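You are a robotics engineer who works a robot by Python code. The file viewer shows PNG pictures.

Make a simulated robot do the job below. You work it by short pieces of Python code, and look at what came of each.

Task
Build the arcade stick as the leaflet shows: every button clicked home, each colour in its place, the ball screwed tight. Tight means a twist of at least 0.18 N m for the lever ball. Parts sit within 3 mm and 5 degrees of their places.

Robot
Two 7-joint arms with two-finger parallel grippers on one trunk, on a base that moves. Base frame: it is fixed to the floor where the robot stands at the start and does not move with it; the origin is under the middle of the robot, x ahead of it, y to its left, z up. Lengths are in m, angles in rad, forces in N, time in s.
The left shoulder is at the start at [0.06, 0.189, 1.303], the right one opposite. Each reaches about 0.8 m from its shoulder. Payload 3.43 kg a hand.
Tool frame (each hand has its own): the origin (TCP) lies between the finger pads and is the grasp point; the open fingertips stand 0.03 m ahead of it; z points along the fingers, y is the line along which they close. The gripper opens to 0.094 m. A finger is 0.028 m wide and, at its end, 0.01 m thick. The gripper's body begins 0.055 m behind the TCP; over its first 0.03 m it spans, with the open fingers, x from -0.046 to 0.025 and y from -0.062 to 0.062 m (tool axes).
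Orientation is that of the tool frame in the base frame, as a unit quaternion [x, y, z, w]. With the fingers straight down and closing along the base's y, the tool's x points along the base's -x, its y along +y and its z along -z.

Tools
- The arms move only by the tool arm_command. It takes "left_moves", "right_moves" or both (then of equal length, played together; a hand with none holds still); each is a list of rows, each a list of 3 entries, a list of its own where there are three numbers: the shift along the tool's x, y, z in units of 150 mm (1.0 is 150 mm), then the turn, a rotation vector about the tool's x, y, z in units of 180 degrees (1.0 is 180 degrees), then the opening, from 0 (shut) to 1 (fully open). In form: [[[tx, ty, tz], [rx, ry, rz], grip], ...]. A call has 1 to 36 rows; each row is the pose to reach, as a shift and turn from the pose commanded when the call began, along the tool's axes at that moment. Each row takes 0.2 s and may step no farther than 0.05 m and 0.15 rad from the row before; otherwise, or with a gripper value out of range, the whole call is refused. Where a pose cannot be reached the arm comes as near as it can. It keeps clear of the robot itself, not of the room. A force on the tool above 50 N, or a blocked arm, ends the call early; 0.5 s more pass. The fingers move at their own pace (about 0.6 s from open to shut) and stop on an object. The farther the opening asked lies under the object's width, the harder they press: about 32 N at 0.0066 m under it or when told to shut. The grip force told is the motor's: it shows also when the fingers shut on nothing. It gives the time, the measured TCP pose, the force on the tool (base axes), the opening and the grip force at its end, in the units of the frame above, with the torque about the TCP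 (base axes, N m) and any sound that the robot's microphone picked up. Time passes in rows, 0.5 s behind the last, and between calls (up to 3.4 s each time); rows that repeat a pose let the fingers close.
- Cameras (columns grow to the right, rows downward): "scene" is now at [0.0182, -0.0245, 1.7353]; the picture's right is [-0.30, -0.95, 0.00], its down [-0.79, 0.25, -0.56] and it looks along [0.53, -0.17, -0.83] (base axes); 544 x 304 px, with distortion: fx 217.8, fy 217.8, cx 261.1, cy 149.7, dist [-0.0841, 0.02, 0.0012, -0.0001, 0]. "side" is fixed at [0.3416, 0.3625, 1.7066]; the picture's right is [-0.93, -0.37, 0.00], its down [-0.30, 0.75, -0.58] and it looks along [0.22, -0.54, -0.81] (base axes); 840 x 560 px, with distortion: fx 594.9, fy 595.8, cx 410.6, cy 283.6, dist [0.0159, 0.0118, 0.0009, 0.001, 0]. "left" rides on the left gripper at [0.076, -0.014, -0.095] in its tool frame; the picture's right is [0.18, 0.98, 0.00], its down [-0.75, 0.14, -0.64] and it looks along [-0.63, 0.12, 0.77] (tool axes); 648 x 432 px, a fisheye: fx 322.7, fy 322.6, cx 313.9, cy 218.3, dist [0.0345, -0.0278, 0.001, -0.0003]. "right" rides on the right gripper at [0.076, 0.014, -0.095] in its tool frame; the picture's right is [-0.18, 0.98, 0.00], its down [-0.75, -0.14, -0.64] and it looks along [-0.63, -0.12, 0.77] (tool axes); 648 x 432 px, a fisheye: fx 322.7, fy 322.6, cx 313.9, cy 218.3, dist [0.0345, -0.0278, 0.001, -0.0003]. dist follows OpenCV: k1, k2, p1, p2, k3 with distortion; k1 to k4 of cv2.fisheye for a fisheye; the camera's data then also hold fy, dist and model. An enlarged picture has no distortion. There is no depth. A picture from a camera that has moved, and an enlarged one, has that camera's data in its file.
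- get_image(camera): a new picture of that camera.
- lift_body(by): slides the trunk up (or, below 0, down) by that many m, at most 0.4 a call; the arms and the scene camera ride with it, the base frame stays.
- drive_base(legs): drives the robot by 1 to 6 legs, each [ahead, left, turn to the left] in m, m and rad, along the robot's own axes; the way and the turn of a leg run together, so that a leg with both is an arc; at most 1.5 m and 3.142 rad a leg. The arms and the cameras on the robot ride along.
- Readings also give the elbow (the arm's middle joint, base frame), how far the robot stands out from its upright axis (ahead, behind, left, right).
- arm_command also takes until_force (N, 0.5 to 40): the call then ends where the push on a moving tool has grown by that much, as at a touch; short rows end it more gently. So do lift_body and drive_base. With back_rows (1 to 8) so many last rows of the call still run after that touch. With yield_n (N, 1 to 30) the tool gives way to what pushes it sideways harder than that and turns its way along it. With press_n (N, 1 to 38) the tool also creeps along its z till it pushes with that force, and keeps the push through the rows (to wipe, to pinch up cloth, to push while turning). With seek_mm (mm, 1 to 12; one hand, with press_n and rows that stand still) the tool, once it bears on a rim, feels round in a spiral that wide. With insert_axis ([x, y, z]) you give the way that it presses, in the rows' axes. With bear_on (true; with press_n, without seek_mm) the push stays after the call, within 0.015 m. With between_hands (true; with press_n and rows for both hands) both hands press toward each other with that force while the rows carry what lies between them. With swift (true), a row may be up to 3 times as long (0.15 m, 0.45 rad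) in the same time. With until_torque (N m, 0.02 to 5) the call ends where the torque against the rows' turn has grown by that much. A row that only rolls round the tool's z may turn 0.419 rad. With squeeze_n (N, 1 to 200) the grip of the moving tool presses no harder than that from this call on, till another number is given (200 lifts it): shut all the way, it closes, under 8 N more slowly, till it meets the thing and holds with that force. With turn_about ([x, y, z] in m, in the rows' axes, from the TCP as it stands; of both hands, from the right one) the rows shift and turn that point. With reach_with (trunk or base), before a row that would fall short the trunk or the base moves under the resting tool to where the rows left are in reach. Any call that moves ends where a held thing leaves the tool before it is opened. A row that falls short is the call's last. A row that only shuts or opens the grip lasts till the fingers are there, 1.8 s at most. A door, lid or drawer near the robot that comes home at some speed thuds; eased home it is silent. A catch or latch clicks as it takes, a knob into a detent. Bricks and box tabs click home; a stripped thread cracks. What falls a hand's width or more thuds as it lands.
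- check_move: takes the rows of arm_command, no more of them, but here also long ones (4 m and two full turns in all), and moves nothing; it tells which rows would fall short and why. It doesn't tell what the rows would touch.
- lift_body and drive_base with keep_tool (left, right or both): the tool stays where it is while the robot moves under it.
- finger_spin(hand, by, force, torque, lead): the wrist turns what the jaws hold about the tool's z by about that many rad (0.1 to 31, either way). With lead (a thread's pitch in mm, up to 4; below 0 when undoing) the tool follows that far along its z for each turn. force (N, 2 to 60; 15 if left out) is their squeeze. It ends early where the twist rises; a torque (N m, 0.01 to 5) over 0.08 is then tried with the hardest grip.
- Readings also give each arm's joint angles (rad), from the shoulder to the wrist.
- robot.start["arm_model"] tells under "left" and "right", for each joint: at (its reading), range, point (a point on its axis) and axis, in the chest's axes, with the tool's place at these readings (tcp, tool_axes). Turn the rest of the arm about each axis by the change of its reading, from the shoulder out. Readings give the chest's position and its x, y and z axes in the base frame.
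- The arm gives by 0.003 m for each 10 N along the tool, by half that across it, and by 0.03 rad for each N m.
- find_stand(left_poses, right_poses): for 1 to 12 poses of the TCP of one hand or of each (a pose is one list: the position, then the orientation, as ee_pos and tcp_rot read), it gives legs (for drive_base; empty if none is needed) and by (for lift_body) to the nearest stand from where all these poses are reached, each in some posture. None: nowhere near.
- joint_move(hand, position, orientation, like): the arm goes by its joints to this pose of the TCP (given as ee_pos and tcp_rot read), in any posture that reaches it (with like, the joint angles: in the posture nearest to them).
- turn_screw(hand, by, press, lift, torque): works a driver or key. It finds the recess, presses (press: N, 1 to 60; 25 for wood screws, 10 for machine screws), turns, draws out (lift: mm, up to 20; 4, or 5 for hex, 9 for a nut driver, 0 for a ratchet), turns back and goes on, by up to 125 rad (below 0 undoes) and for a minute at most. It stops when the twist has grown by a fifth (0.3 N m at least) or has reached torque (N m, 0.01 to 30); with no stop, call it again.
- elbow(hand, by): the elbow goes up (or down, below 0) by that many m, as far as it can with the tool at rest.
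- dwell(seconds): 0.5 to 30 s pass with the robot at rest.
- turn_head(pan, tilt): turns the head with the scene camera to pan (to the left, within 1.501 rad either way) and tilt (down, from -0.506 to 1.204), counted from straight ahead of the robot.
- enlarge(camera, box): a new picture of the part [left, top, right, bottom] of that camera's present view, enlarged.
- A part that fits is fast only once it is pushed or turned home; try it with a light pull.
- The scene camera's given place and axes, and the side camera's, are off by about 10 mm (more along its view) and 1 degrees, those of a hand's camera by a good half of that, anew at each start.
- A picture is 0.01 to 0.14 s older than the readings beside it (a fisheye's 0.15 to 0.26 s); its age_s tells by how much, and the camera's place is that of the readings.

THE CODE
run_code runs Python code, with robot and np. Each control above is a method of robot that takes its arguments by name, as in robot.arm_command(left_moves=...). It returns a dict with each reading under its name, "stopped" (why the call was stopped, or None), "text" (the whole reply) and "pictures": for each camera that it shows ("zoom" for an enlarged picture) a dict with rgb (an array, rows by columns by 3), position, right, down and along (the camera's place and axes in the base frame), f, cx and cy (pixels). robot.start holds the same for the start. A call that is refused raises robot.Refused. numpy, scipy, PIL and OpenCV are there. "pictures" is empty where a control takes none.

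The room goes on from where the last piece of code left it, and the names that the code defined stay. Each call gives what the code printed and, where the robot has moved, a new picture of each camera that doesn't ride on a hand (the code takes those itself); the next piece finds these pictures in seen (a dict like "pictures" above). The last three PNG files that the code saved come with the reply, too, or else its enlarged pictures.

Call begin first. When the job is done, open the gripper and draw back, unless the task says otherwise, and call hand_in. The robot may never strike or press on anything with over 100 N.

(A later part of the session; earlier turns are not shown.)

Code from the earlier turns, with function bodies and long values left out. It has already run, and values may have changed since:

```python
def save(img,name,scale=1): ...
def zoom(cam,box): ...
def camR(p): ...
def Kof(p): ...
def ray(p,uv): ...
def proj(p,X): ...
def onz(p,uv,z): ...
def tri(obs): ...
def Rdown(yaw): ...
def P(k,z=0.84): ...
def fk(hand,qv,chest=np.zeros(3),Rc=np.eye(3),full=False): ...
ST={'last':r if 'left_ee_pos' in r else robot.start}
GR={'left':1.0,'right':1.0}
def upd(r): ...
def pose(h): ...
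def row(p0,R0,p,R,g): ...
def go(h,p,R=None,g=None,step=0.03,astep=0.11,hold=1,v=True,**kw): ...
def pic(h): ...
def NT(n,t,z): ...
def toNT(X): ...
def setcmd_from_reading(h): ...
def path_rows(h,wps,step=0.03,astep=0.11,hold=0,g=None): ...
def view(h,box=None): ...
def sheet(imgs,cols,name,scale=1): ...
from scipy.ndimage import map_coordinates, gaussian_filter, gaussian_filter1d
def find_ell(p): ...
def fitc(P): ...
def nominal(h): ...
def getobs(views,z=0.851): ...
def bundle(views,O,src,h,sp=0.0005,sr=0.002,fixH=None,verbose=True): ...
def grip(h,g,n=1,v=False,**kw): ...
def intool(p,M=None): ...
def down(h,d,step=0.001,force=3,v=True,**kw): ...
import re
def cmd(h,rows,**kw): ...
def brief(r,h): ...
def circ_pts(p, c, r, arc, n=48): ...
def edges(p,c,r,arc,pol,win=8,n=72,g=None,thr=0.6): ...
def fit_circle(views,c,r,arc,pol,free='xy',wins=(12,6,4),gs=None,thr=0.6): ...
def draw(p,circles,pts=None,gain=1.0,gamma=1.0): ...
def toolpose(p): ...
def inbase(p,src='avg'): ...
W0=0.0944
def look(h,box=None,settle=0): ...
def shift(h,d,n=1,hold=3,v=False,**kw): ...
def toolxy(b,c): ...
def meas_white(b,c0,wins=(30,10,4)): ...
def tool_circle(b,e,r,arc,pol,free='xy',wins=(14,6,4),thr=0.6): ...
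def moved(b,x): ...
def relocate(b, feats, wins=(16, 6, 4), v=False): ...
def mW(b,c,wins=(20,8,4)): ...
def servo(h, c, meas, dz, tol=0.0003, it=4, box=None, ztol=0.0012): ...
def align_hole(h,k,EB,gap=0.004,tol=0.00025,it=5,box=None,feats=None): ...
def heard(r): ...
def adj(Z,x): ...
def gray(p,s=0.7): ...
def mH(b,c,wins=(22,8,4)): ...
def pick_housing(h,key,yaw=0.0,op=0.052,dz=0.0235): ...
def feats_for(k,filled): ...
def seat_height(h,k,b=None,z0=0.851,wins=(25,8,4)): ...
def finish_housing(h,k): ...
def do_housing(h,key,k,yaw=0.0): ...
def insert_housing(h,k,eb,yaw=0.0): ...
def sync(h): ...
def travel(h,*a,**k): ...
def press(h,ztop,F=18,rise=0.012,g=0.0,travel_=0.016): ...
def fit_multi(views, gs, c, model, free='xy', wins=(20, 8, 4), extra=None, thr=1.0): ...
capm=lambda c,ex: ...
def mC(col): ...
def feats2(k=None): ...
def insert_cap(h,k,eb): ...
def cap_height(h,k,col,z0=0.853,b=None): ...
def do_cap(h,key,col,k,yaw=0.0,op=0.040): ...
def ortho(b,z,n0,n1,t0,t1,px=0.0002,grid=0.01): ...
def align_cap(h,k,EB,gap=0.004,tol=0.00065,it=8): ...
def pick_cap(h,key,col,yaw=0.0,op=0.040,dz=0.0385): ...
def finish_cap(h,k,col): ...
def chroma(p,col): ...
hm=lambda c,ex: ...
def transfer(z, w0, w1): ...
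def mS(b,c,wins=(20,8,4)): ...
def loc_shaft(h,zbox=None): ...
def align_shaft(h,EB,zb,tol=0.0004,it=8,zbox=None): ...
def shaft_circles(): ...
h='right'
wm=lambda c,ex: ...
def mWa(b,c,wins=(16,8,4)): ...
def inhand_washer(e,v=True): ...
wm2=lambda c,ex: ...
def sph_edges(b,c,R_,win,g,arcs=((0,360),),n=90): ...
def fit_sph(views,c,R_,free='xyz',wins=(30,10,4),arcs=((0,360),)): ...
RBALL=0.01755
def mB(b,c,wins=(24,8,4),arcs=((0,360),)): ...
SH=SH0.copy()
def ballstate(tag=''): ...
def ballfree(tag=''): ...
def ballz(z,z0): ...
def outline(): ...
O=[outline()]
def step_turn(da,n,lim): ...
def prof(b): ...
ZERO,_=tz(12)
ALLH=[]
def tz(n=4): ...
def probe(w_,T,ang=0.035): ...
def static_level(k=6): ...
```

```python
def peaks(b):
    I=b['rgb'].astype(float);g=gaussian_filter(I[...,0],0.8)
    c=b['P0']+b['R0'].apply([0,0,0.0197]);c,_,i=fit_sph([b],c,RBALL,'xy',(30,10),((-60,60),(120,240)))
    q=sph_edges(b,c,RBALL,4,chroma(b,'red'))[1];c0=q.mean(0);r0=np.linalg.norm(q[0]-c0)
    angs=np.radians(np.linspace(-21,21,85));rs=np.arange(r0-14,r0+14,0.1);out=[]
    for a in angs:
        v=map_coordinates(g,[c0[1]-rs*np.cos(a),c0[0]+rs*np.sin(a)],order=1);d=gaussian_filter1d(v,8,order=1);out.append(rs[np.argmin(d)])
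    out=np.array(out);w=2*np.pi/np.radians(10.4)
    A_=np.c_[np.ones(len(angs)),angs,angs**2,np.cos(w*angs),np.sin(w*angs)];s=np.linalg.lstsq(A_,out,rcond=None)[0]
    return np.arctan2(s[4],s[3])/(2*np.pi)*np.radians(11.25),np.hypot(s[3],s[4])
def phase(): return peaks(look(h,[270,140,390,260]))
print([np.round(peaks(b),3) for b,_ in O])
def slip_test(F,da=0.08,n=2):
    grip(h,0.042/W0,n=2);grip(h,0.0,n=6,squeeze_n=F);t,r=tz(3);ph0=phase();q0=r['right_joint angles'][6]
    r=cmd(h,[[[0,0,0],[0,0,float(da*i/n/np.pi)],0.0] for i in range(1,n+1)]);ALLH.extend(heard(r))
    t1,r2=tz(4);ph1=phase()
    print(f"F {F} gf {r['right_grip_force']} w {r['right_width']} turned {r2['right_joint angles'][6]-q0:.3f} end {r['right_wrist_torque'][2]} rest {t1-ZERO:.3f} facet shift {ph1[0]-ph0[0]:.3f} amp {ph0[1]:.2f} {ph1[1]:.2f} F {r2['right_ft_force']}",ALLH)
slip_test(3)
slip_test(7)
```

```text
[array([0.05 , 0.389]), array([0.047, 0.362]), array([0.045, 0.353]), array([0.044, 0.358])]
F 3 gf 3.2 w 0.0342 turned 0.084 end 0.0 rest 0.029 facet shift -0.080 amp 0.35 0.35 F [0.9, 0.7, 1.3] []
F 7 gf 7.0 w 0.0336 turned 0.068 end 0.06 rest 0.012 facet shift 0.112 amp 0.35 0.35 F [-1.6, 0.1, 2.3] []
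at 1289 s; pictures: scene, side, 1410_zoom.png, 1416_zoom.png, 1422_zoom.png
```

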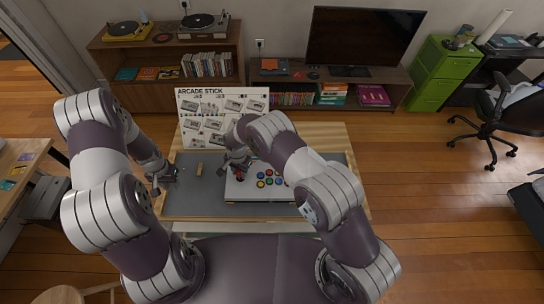

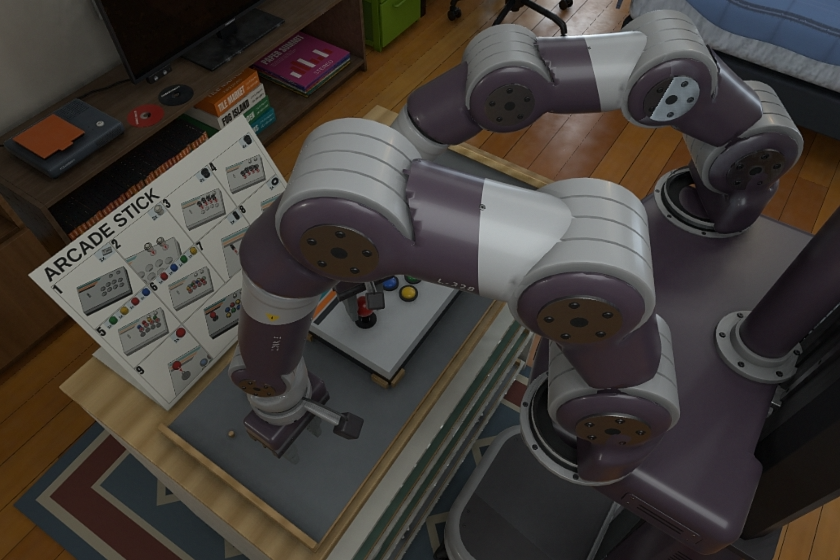

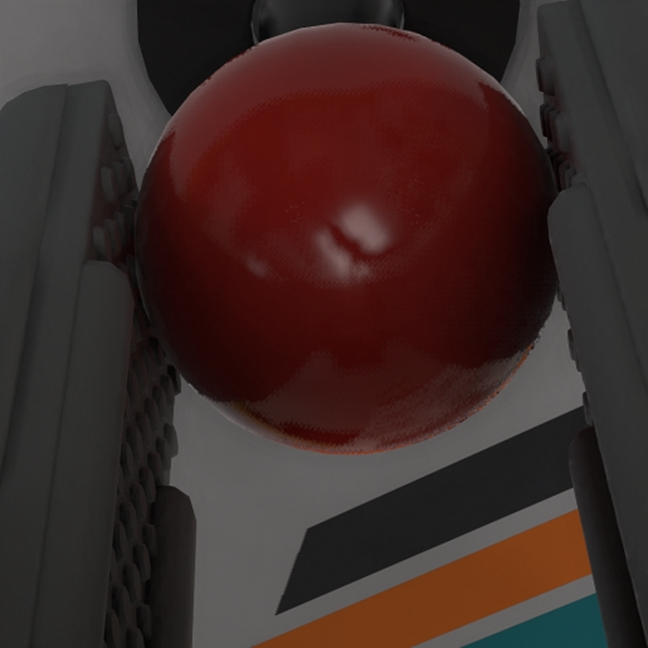

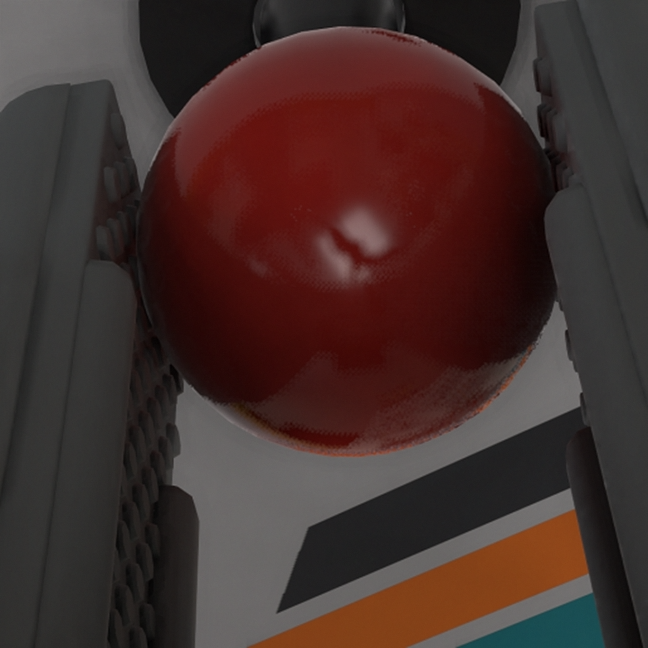

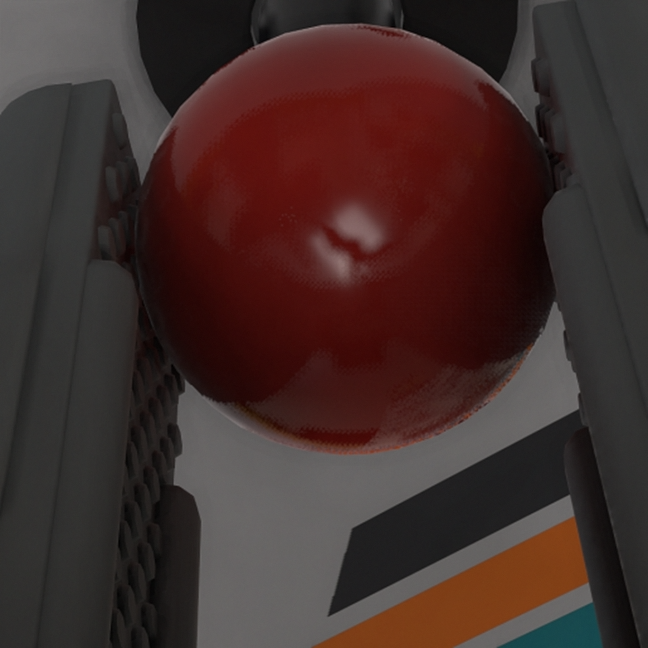

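```python
def wrapf(x): per=np.radians(11.25);return (x+0.17)%per-0.17
def slip_run(F,w_,T,da=0.09,regrip=True):
    if regrip:
        grip(h,0.042/W0,n=2)
        q7=ST['last']['right_joint angles'][6]
        if q7>1.2: cmd(h,[[[0,0,0],[0,0,-0.1*i/np.pi],GR[h]] for i in (1,2,3,4,5,5,5)])
        grip(h,0.0,n=6,squeeze_n=F)
    t,r=tz(5);t-=ZERO;ph0=phase();q0=r['right_joint angles'][6];n=int(round(da/w_/0.2))
    r=cmd(h,[[[0,0,0],[0,0,float(da*i/n/np.pi)],0.0] for i in range(1,n+1)],until_torque=float(round(max(0.03,T-t),3)));ALLH.extend(heard(r))
    t1,r2=tz(3);ph1=phase();m=re.search(r'row (\d+)',r['stopped'] or '')
    print(f"F {F} gf {r['right_grip_force']} speed {w_} T {T} base {t:.3f} row {m.group(1) if m else None}/{n} turned {r2['right_joint angles'][6]-q0:.3f} slip {-wrapf(ph1[0]-ph0[0]):.3f} end {r['right_wrist_torque'][2]} rest {t1-ZERO:.3f}",ALLH)
slip_run(7,0.1,0.12);slip_run(7,0.1,0.18)
slip_run(12,0.1,0.18);slip_run(12,0.1,0.25)
```

```text
F 7 gf 7.6 speed 0.1 T 0.12 base -0.012 row 4/4 turned 0.063 slip 0.068 end 0.03 rest 0.004 []
F 7 gf 8.2 speed 0.1 T 0.18 base 0.028 row 3/4 turned 0.026 slip 0.028 end 0.03 rest 0.007 []
F 12 gf 9.2 speed 0.1 T 0.18 base 0.012 row 3/4 turned 0.021 slip 0.025 end -0.06 rest -0.009 []
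F 12 gf 10.3 speed 0.1 T 0.25 base 0.024 row None/4 turned 0.094 slip 0.055 end 0.2 rest 0.107 []
at 1323 s; pictures: scene, side, 1462_zoom.png, 1470_zoom.png, 1475_zoom.png
```

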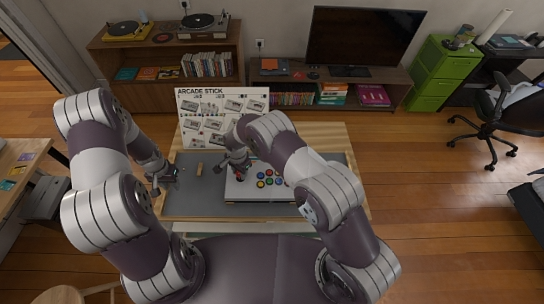

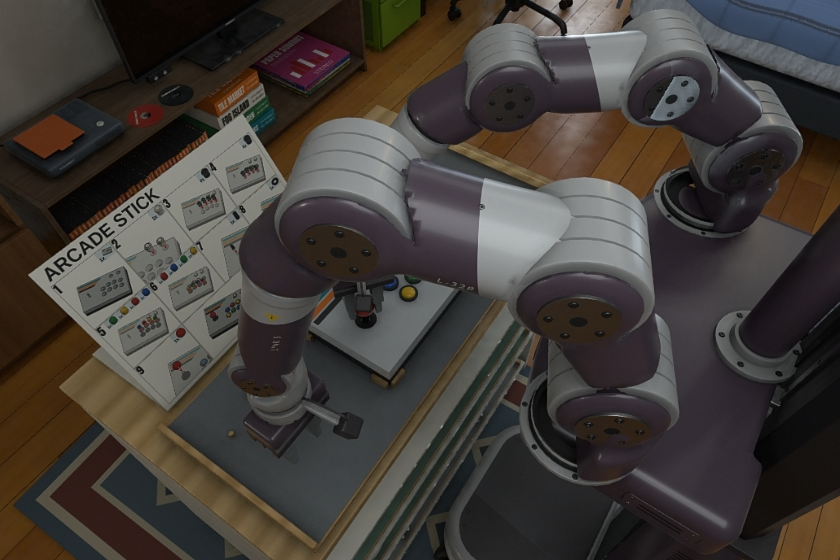

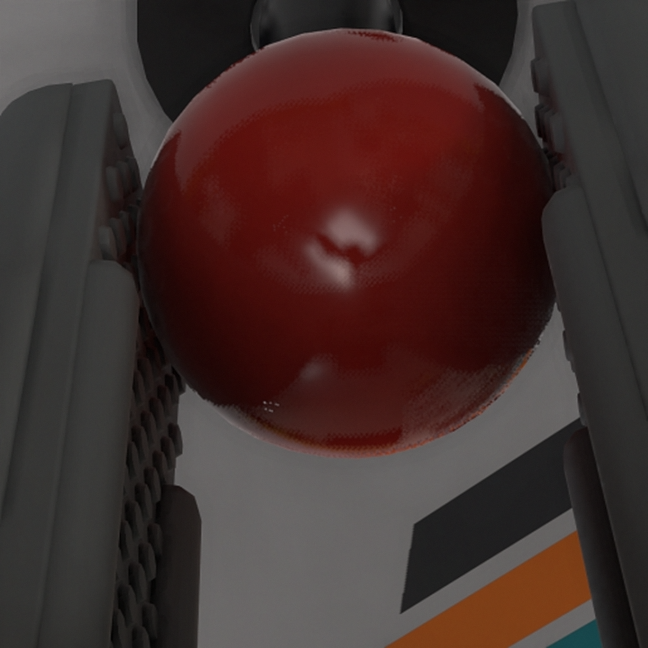

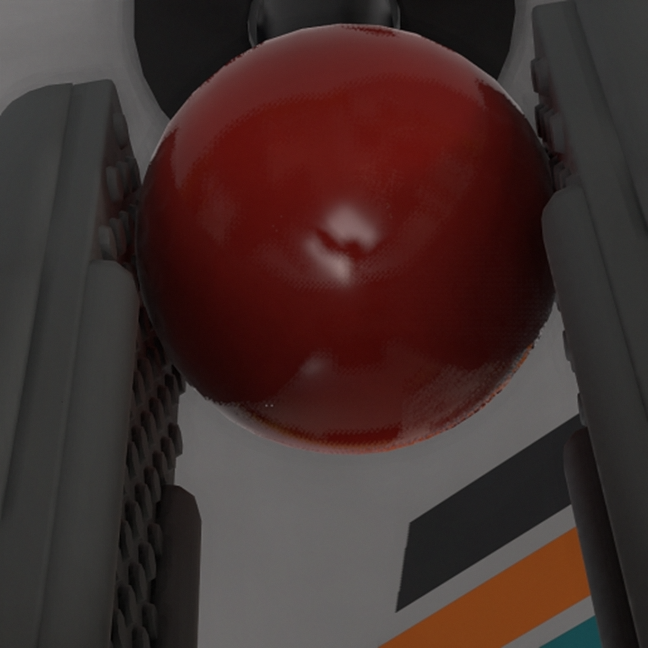

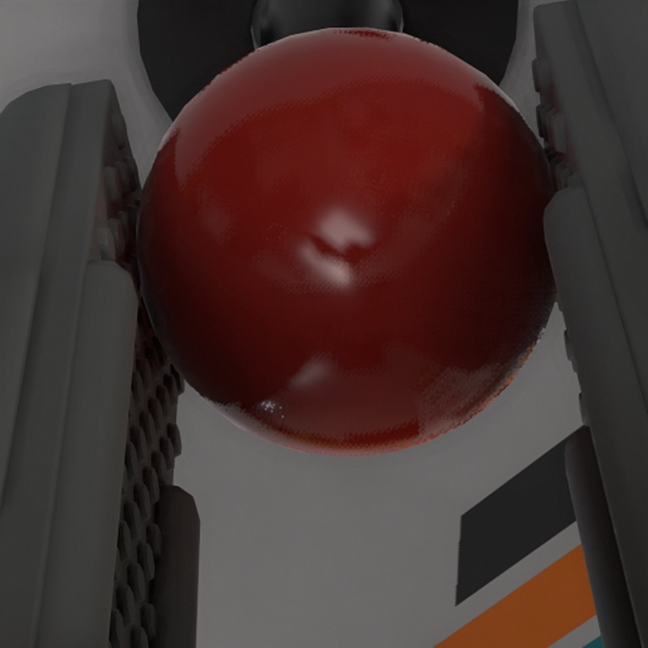

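```python
import inspect
r=robot.dwell(seconds=0.5)
print(r['text'])
```

```text
time: 1323.1
left_ee_pos: [0.5943, 0.1354, 0.9573]
left_tcp_rot: [0.112, 0.994, -0.002, 0.002]
left_ft_force: [0.9, 0.3, -0.4]
left_mean force: [-0.34, 0.23, 0.36]
left_wrist_torque: [0.0, 0.02, 0.0]
left_width: 0.0348
left_grip_force: 0.1
left_joint angles: [0.445, 0.38, 0.747, 1.71, 0.017, 0.298, -0.468]
left_elbow: [0.4839, 0.1113, 1.4079]
right_ee_pos: [0.6225, -0.124, 0.9065]
right_tcp_rot: [0.418, 0.908, 0.002, 0.001]
right_ft_force: [-0.1, 0.7, -0.1]
right_mean force: [0.0, 0.53, 0.16]
right_wrist_torque: [0.01, -0.01, 0.07]
right_width: 0.0333
right_grip_force: 10.9
right_joint angles: [-0.618, 0.918, 0.482, 1.141, 0.005, 0.593, 1.26]
right_elbow: [0.4515, -0.1943, 1.3118]
trunk travel left (down, up): [-0.796, 0.194]
robot x, y, heading: [0.1703, -0.1076, -0.222]
stands out: [0.5, 0.258, 0.382, 0.279]
chest position: [0.1715, -0.1091, 1.227]
chest axes: [[0.976, -0.2179, -0.0019], [0.2179, 0.976, -0.0014], [0.0021, 0.001, 1.0]]
head pan, tilt: [0.002, 0.949]
at 1323 s; pictures: scene, side
```

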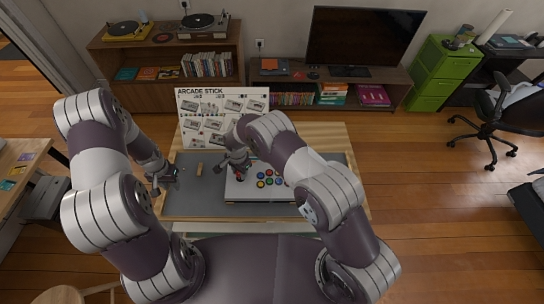

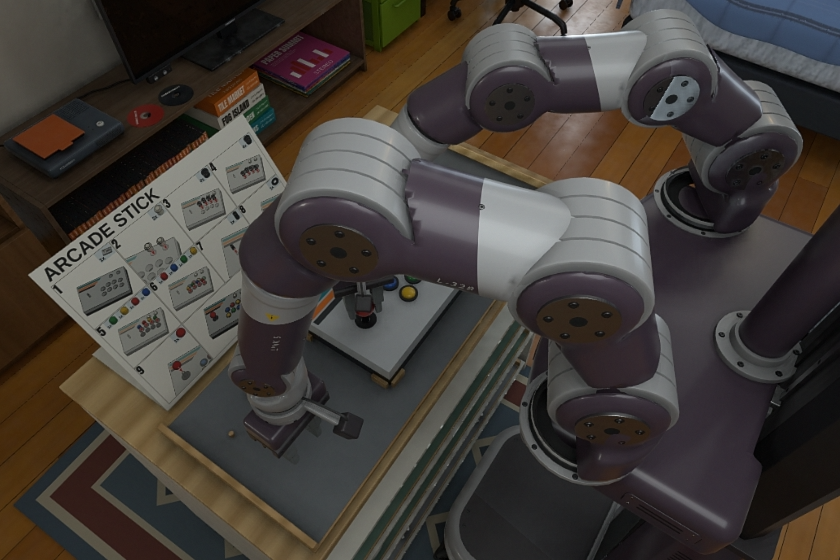

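```python
upd(r)
grip(h,0.042/W0,n=2)
cmd(h,[[[0,0,0],[0,0,-0.1*i/np.pi],GR[h]] for i in (1,2,3,4,5,6,7,7,7)])
r=grip(h,0.0,n=6,squeeze_n=200)
print(r['right_grip_force'],r['right_width'],r['right_ft_force'],r['right_joint angles'][6],toNT(pose(h)[0]))
static_level(4)
for k in range(2):
    probe(0.035,0.36,ang=0.25)
    if ALLH: break
static_level(5)
```

```text
31.6 0.0328 [0.8, -0.8, 1.0] 0.562 [0.6339 0.0168 0.9071]
q7 0.597 static [0.108 0.108 0.111 0.121] mean 0.112 []
speed 0.035 T 0.36 base 0.061 -> row 19/36 turned 0.131 q7 0.728 end Tz -0.06 F [-1.2, -0.3, -0.1] []
speed 0.035 T 0.36 base 0.016 -> row 15/36 turned 0.082 q7 0.808 end Tz -0.06 F [-0.1, 0.7, 2.0] []
q7 0.84 static [0.138 0.158 0.118 0.138 0.148] mean 0.14 []
at 1372 s; pictures: scene, side
```

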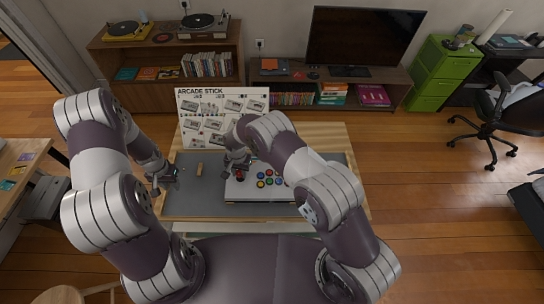

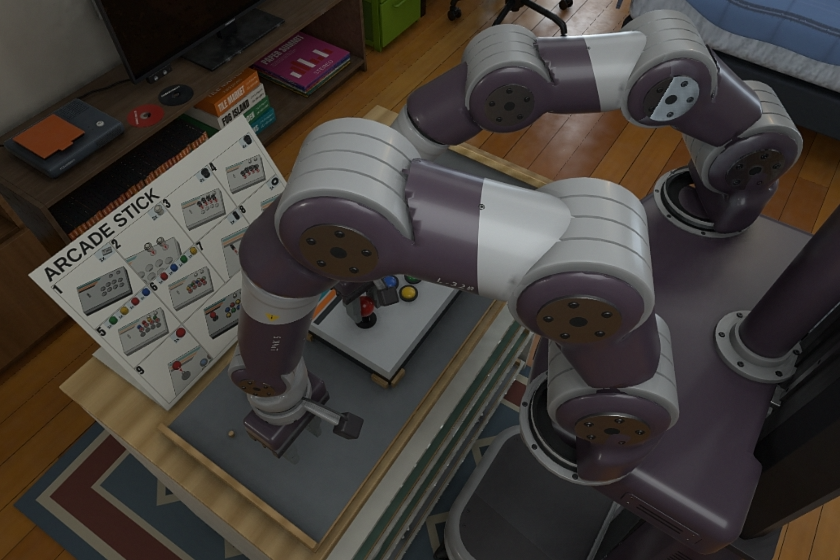

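```python
slip_run(10,0.03,0.24)
slip_run(12,0.03,0.28)
```

```text
F 10 gf 8.7 speed 0.03 T 0.24 base 0.024 row None/15 turned 0.073 slip 0.066 end 0.12 rest 0.114 []
F 12 gf 9.8 speed 0.03 T 0.28 base 0.024 row None/15 turned 0.101 slip 0.040 end 0.15 rest 0.144 []
at 1397 s; pictures: scene, side, 1561_zoom.png, 1569_zoom.png, 1574_zoom.png
```

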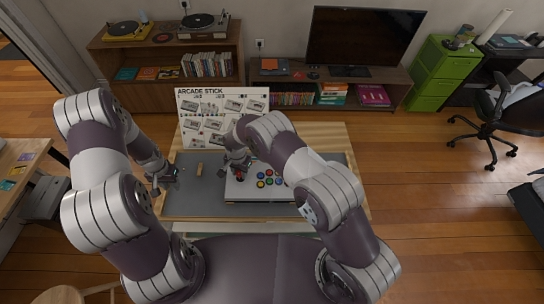

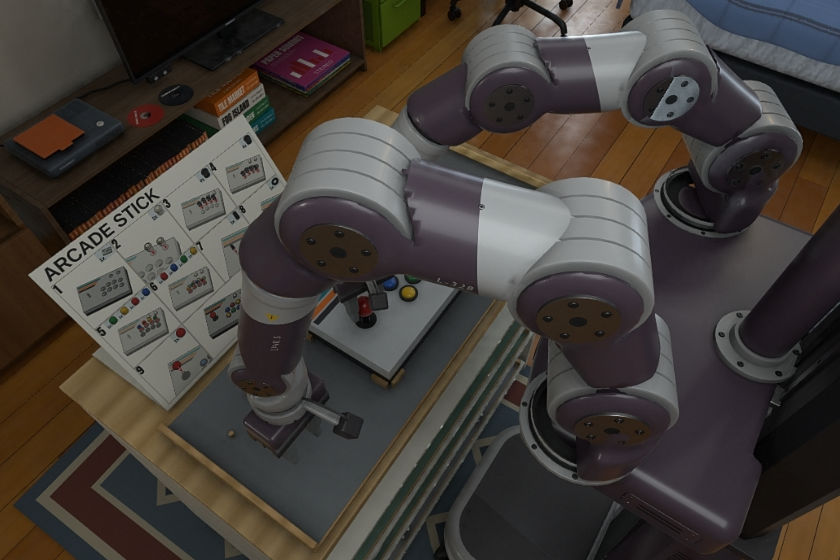

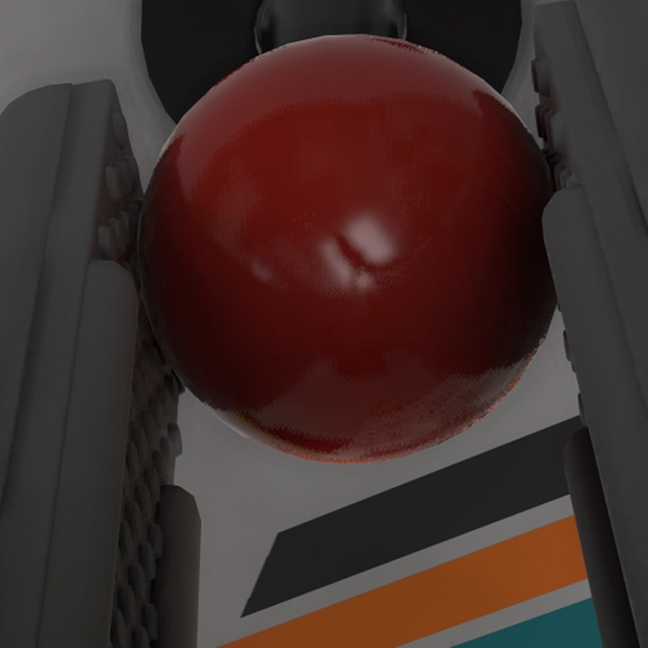

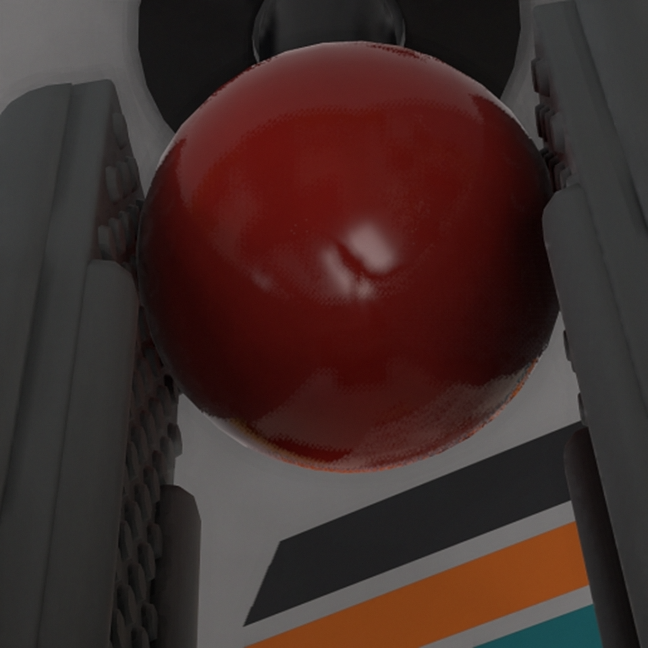

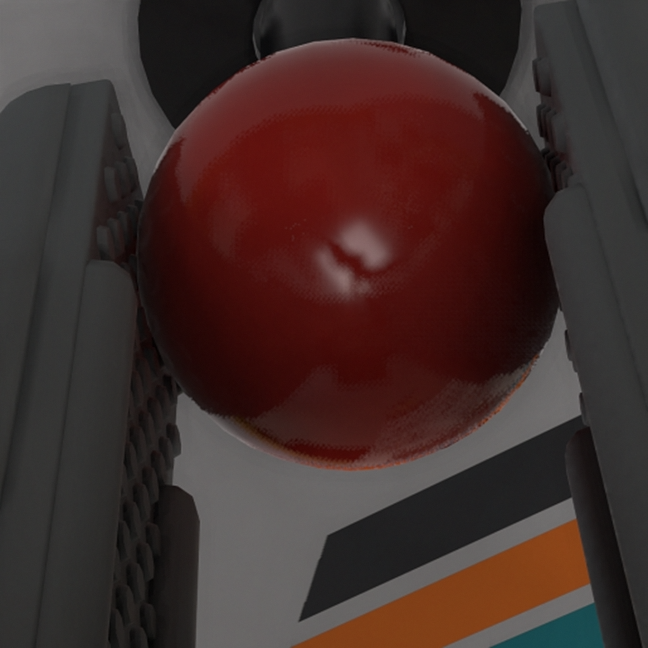

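```python
def regrip_full(q=0.5):
    grip(h,0.042/W0,n=2)
    d=ST['last']['right_joint angles'][6]-q
    if d>0.05:
        n=int(np.ceil(d/0.1))
        cmd(h,[[[0,0,0],[0,0,-d*min(i,n)/n/np.pi],GR[h]] for i in range(1,n+3)])
    r=grip(h,0.0,n=6,squeeze_n=200)
    print('regrip',r['right_grip_force'],r['right_width'],r['right_ft_force'],r['right_joint angles'][6],toNT(pose(h)[0]))
regrip_full()
qA=ST['last']['right_joint angles'][6]
for k in range(4):
    probe(0.02,0.40,ang=0.144)
    if ALLH: break
static_level(6)
print('total',ST['last']['right_joint angles'][6]-qA)
```

```text
regrip 32.7 0.0329 [0.8, -0.4, 0.2] 0.501 [0.6343 0.0181 0.9055]
speed 0.02 T 0.4 base 0.049 -> row None/36 turned 0.124 q7 0.621 end Tz 0.3 F [0.4, 0.3, -2.0] []
speed 0.02 T 0.4 base 0.159 -> row None/36 turned 0.135 q7 0.763 end Tz 0.3 F [0.0, -1.2, -0.1] []
speed 0.02 T 0.4 base 0.154 -> row None/36 turned 0.139 q7 0.909 end Tz 0.32 F [1.2, -0.5, 0.9] []
speed 0.02 T 0.4 base 0.158 -> row 17/36 turned 0.049 q7 0.969 end Tz -0.08 F [-0.2, 0.1, 0.5] []
q7 1.005 static [0.154 0.164 0.138 0.118 0.161 0.164] mean 0.15 []
total 0.5039999999999999
at 1466 s; pictures: scene, side
```

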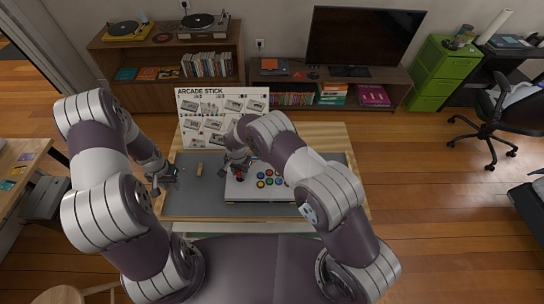

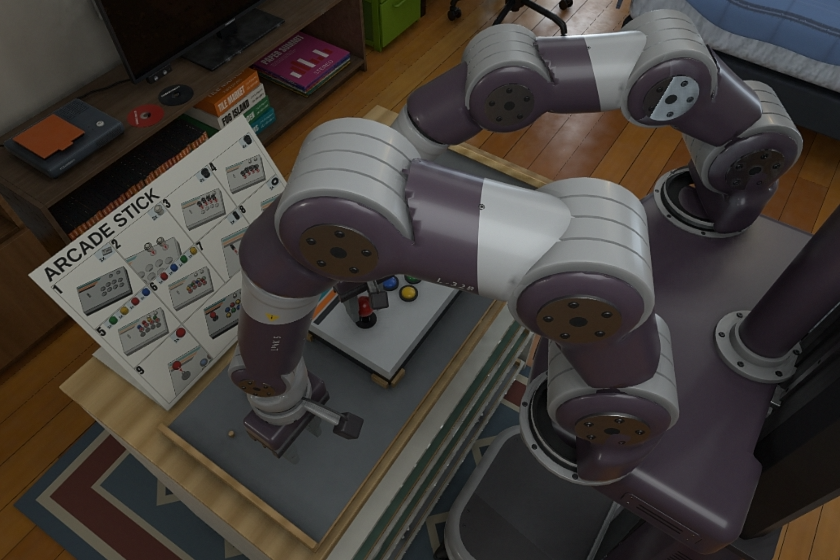

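```python
r=upd(robot.dwell(seconds=0.5));print('start',r['time'],r['right_wrist_torque'][2],r['right_joint angles'][6])
n=10
r=cmd(h,[[[0,0,0],[0,0,float(0.003*i/np.pi)],0.0] for i in range(1,n+1)],until_torque=0.25);ALLH.extend(heard(r))
t0=r['time'];print(r['stopped'],r['right_wrist_torque'][2],r['right_joint angles'][6])
for s in [0.5]*8+[2,2,2,5,5,10,10,0.5,0.5,0.5]:
    r=upd(robot.dwell(seconds=s));ALLH.extend(heard(r))
    print(round(r['time']-t0,1),r['right_wrist_torque'][2],r['right_joint angles'][6],end=' | ')
print(ALLH)
```

```text
start 1466.7 0.11 1.005
None 0.22 1.042
0.5 0.15 1.045 | 1.0 0.15 1.045 | 1.5 0.11 1.047 | 2.0 0.13 1.047 | 2.6 0.17 1.047 | 3.1 0.15 1.047 | 3.6 0.1 1.047 | 4.1 0.16 1.047 | 6.1 0.14 1.047 | 8.1 0.16 1.047 | 10.1 0.12 1.047 | 15.1 0.12 1.047 | 20.1 0.12 1.047 | 30.1 0.1 1.045 | 40.1 0.13 1.045 | 40.6 0.09 1.045 | 41.1 0.06 1.045 | 41.6 0.14 1.045 | []
at 1511 s; pictures: scene, side
```

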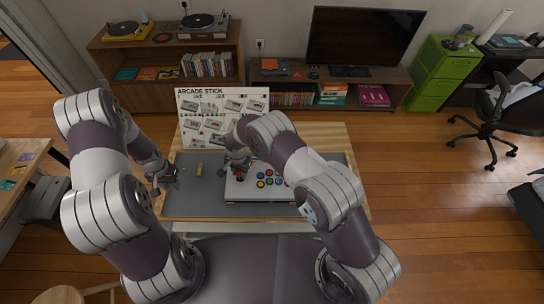

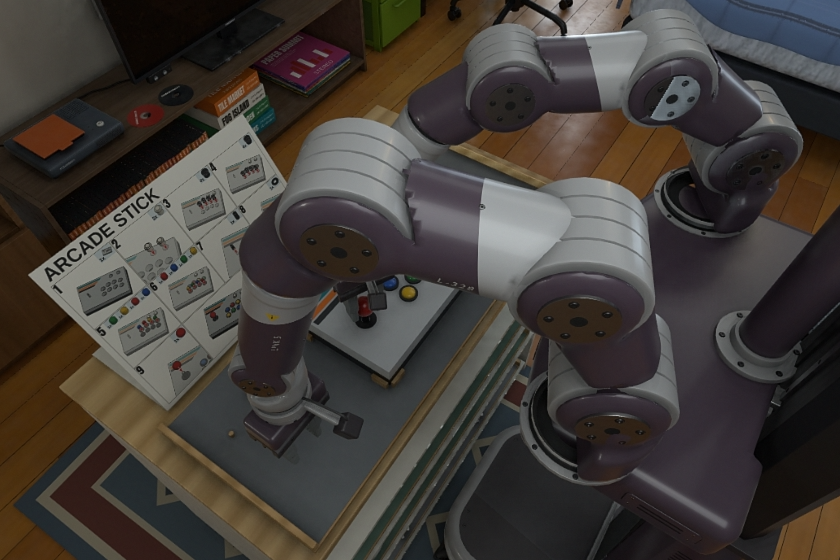

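```python
A=look(h,[270,140,390,260]);pa=peaks(A);q0=ST['last']['right_joint angles'][6]
out=[]
for k in range(2):
    n=16
    r=cmd(h,[[[0,0,0],[0,0,float(0.003*i/np.pi)],0.0] for i in range(1,n+1)],until_torque=0.26);ALLH.extend(heard(r))
    T0=r['right_wrist_torque'][2];t,r2=tz(3)
    B=look(h,[270,140,390,260]);pb=peaks(B)
    print(r['stopped'],'turned',round(r2['right_joint angles'][6]-q0,3),'end',T0,'rest',round(t-ZERO,3),'slip',round(-wrapf(pb[0]-pa[0]),3),pa,pb,ALLH)
```

```text
None turned 0.053 end 0.17 rest 0.188 slip 0.008 (np.float64(-0.0837340305736685), np.float64(0.3632609042797292)) (np.float64(-0.091764917247119), np.float64(0.3350552533728325)) []
None turned 0.095 end 0.3 rest 0.188 slip 0.015 (np.float64(-0.0837340305736685), np.float64(0.3632609042797292)) (np.float64(0.09808039847396698), np.float64(0.37372654096543007)) []
at 1523 s; pictures: scene, side, 1661_zoom.png, 1666_zoom.png, 1671_zoom.png
```

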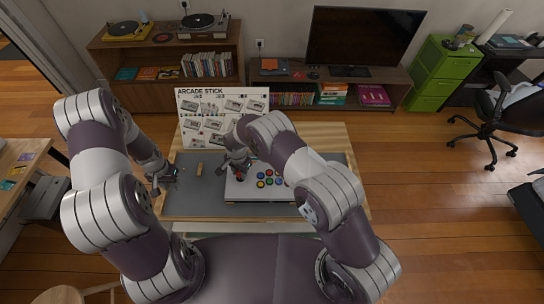

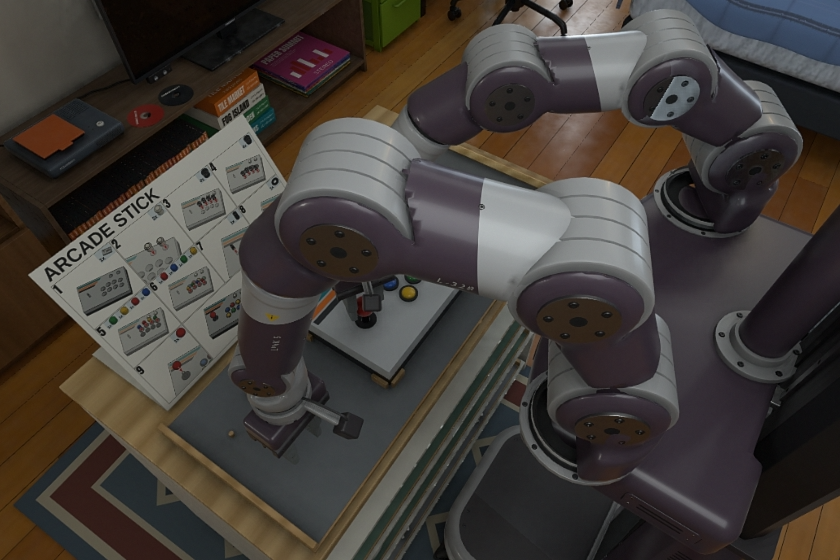

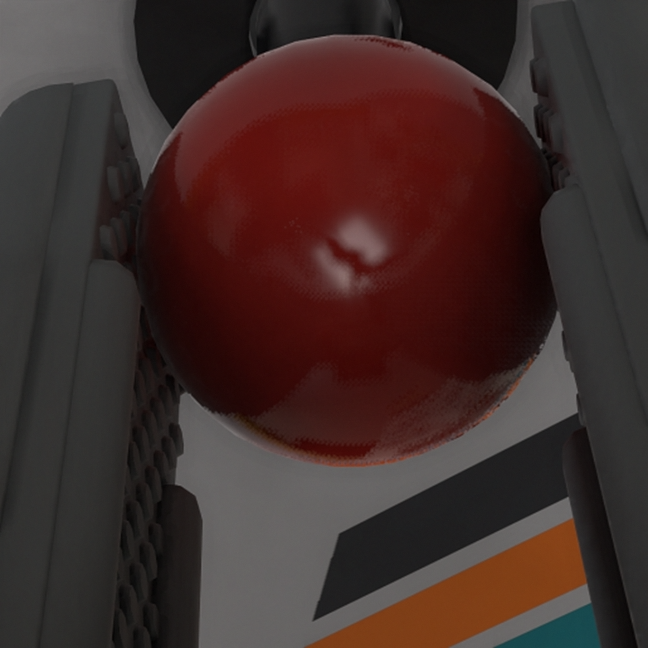

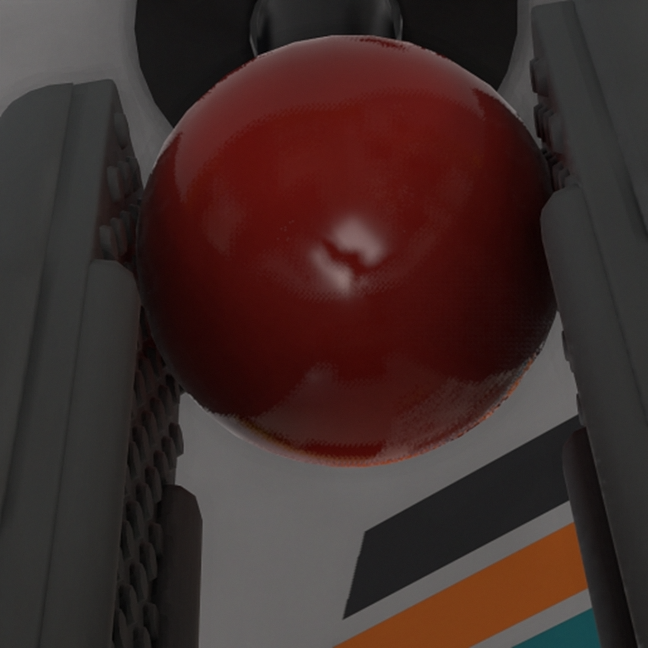

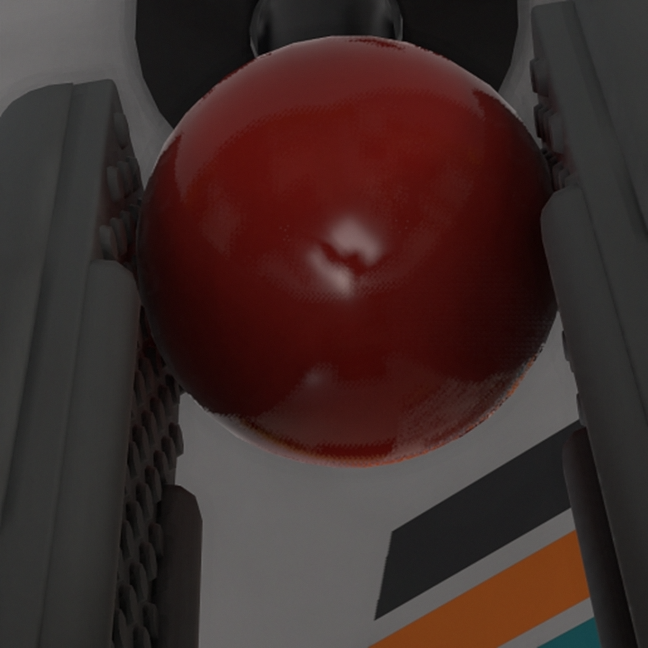

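```python
def creep(n=30,dr=0.003,T=0.40):
    t,_=tz(2);t-=ZERO;q0=ST['last']['right_joint angles'][6]
    r=cmd(h,[[[0,0,0],[0,0,float(dr*i/np.pi)],0.0] for i in range(1,n+1)],until_torque=float(round(max(0.05,T-t),3)));ALLH.extend(heard(r))
    t1,r2=tz(6)
    print('stop' if r['stopped'] else 'full','turned',round(r2['right_joint angles'][6]-q0,3),'q7',r2['right_joint angles'][6],'end',r['right_wrist_torque'][2],'rest',round(t1-ZERO,3),r2['right_mean force'],ALLH)
    return t1-ZERO
for k in range(5):
    creep()
    if ALLH: break
```

```text
full turned 0.08 q7 1.22 end 0.23 rest 0.164 [-0.16, 0.51, 0.31] []
full turned 0.092 q7 1.312 end 0.17 rest 0.121 [-0.06, 0.17, 0.19] []
full turned 0.093 q7 1.405 end 0.16 rest 0.149 [0.3, 0.4, 0.17] []
full turned 0.092 q7 1.499 end 0.15 rest 0.164 [-2.94, -2.24, -0.3] []
full turned 0.072 q7 1.573 end 0.22 rest 0.151 [0.41, 1.21, 0.3] []
at 1588 s; pictures: scene, side
```

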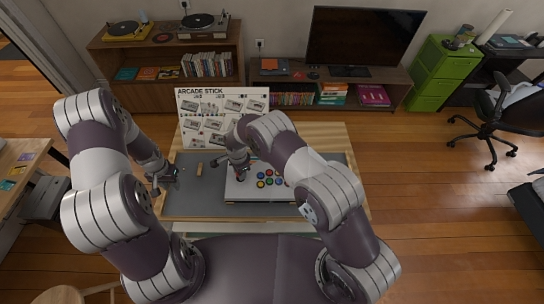

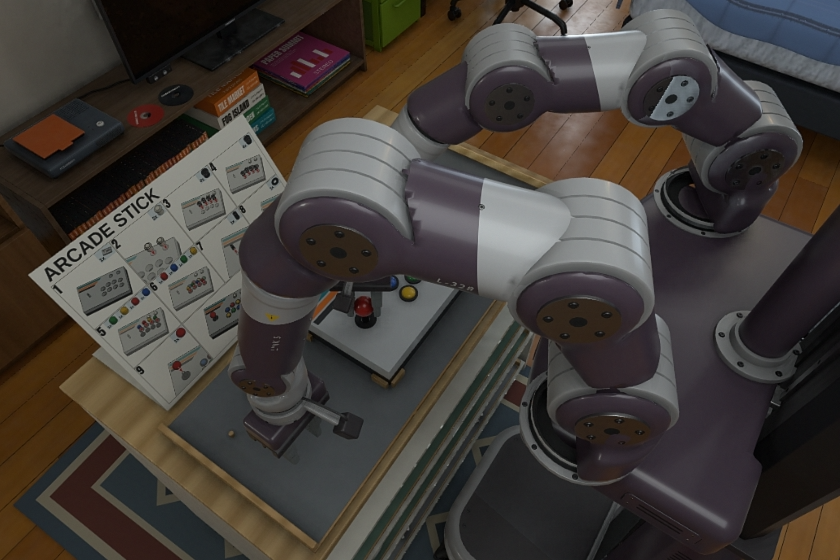

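```python
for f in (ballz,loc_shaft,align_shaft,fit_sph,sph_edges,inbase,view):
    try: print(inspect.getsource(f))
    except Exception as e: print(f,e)
print(SH,toNT(SH),RBALL)
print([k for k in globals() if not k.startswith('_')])
```

```text
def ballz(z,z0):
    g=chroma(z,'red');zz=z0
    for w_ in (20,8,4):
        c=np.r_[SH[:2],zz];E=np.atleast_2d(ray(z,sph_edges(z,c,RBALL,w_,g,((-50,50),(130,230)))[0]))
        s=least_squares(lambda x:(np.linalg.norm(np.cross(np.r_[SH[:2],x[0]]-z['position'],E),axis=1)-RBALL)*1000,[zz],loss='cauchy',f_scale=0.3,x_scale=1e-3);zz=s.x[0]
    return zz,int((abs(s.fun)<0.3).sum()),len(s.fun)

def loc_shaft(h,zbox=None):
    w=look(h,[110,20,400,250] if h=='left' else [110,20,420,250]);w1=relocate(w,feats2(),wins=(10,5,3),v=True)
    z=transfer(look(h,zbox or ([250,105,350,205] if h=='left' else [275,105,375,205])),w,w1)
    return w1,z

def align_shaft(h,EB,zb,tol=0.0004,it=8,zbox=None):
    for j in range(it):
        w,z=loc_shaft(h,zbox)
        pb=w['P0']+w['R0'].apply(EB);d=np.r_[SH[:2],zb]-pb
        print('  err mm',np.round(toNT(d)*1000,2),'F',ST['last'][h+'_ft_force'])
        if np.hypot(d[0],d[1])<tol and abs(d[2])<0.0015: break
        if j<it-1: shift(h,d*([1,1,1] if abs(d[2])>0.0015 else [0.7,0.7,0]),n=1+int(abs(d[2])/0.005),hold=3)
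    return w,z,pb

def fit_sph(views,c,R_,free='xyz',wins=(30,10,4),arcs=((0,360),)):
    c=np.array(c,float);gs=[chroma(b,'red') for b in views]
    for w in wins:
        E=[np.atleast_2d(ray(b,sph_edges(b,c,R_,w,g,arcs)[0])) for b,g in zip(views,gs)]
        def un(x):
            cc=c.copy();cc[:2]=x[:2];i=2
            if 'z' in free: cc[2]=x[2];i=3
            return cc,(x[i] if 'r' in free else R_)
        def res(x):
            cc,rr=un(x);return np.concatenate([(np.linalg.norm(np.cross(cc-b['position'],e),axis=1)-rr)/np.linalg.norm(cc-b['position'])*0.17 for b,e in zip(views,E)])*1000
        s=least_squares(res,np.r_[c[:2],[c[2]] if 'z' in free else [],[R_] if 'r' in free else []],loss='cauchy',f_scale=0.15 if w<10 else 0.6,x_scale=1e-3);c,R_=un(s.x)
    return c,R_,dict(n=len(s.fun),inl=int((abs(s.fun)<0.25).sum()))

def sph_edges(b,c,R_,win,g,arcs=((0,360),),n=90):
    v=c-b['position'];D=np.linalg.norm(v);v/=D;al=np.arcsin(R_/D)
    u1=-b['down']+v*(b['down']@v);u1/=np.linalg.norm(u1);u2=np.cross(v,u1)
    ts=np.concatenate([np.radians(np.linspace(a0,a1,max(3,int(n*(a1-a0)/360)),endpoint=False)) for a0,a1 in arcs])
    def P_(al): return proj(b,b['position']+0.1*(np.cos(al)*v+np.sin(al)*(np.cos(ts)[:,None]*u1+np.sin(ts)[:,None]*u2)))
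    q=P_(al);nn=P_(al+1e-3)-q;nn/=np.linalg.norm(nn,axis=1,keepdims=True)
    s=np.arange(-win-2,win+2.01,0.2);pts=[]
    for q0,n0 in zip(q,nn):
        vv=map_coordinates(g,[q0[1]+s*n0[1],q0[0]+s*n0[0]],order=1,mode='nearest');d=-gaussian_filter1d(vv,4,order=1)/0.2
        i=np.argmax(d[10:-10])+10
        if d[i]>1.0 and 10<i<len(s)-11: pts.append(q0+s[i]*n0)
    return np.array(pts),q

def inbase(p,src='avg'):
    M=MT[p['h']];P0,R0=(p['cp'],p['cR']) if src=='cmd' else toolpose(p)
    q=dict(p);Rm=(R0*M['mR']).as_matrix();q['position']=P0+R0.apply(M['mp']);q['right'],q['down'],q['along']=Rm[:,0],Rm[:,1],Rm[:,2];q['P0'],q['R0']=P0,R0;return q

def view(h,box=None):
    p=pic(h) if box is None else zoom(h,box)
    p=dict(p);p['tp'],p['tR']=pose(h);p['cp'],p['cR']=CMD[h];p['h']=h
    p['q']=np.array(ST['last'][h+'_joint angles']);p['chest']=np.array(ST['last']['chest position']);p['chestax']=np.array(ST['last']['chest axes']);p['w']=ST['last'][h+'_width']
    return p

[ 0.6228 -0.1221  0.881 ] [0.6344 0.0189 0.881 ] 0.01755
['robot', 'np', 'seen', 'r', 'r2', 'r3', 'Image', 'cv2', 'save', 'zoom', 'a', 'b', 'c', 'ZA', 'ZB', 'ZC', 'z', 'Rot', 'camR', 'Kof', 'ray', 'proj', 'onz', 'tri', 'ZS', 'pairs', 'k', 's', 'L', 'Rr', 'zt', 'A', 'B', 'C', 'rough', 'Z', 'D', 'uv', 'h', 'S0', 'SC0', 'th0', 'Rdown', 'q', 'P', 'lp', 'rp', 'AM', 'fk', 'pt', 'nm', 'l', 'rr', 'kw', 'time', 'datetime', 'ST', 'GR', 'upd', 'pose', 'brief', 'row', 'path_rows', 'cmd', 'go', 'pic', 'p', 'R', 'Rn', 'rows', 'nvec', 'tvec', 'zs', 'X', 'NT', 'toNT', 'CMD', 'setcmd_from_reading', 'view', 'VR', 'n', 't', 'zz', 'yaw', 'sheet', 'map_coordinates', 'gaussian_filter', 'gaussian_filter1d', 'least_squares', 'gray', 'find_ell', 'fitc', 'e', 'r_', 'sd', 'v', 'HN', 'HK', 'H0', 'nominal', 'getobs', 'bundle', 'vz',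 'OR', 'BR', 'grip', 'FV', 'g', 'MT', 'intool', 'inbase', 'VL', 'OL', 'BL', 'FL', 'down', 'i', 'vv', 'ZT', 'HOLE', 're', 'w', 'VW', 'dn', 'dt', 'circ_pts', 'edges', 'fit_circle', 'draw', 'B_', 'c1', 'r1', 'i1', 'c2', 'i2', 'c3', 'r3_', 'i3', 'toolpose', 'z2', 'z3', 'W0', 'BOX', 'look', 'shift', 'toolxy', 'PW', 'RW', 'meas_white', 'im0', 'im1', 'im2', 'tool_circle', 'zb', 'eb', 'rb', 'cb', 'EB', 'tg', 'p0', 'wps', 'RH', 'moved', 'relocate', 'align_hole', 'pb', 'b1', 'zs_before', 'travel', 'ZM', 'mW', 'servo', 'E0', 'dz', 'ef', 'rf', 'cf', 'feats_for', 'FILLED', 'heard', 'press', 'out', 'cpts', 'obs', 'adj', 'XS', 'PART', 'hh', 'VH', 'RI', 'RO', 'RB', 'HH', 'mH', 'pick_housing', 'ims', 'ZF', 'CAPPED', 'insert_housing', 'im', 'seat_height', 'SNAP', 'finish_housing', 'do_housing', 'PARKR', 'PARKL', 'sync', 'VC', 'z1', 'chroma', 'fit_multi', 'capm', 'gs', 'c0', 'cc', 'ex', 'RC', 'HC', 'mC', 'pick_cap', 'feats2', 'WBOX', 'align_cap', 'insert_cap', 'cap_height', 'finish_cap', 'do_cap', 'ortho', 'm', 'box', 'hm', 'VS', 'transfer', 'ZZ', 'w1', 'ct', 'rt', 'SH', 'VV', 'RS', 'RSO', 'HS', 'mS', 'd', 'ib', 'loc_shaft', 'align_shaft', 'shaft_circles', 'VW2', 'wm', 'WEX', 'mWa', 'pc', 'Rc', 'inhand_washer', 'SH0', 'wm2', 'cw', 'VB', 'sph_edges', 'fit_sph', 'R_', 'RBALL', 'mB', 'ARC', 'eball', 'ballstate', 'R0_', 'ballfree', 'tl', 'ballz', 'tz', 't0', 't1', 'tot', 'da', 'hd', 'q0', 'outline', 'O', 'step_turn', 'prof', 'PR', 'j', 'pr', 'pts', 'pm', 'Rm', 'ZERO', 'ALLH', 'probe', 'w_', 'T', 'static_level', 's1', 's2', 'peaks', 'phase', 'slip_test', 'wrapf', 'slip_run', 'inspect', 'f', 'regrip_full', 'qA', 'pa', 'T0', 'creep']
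at 1588 s; pictures: none, as the robot has not moved
```

```python
grip(h,0.047/W0,n=3)
for k in range(2):
    w,z=loc_shaft(h,[270,130,390,250])
    zz=ballz(z,SH[2]+0.0056);print('ball centre over stud tip mm',round((zz[0]-SH[2])*1000,2),zz[1:])
save(w['rgb'],'w.png') if False else None
```

```text
   reloc [0.28 2.44 0.68] -1.0 inl 66 105
ball centre over stud tip mm 5.66 (50, 50)
   reloc [0.29 2.39 0.62] -1.0 inl 66 107
ball centre over stud tip mm 5.67 (50, 50)
at 1589 s; pictures: scene, side, 1721_zoom.png, 1722_zoom.png, 1723_zoom.png
```

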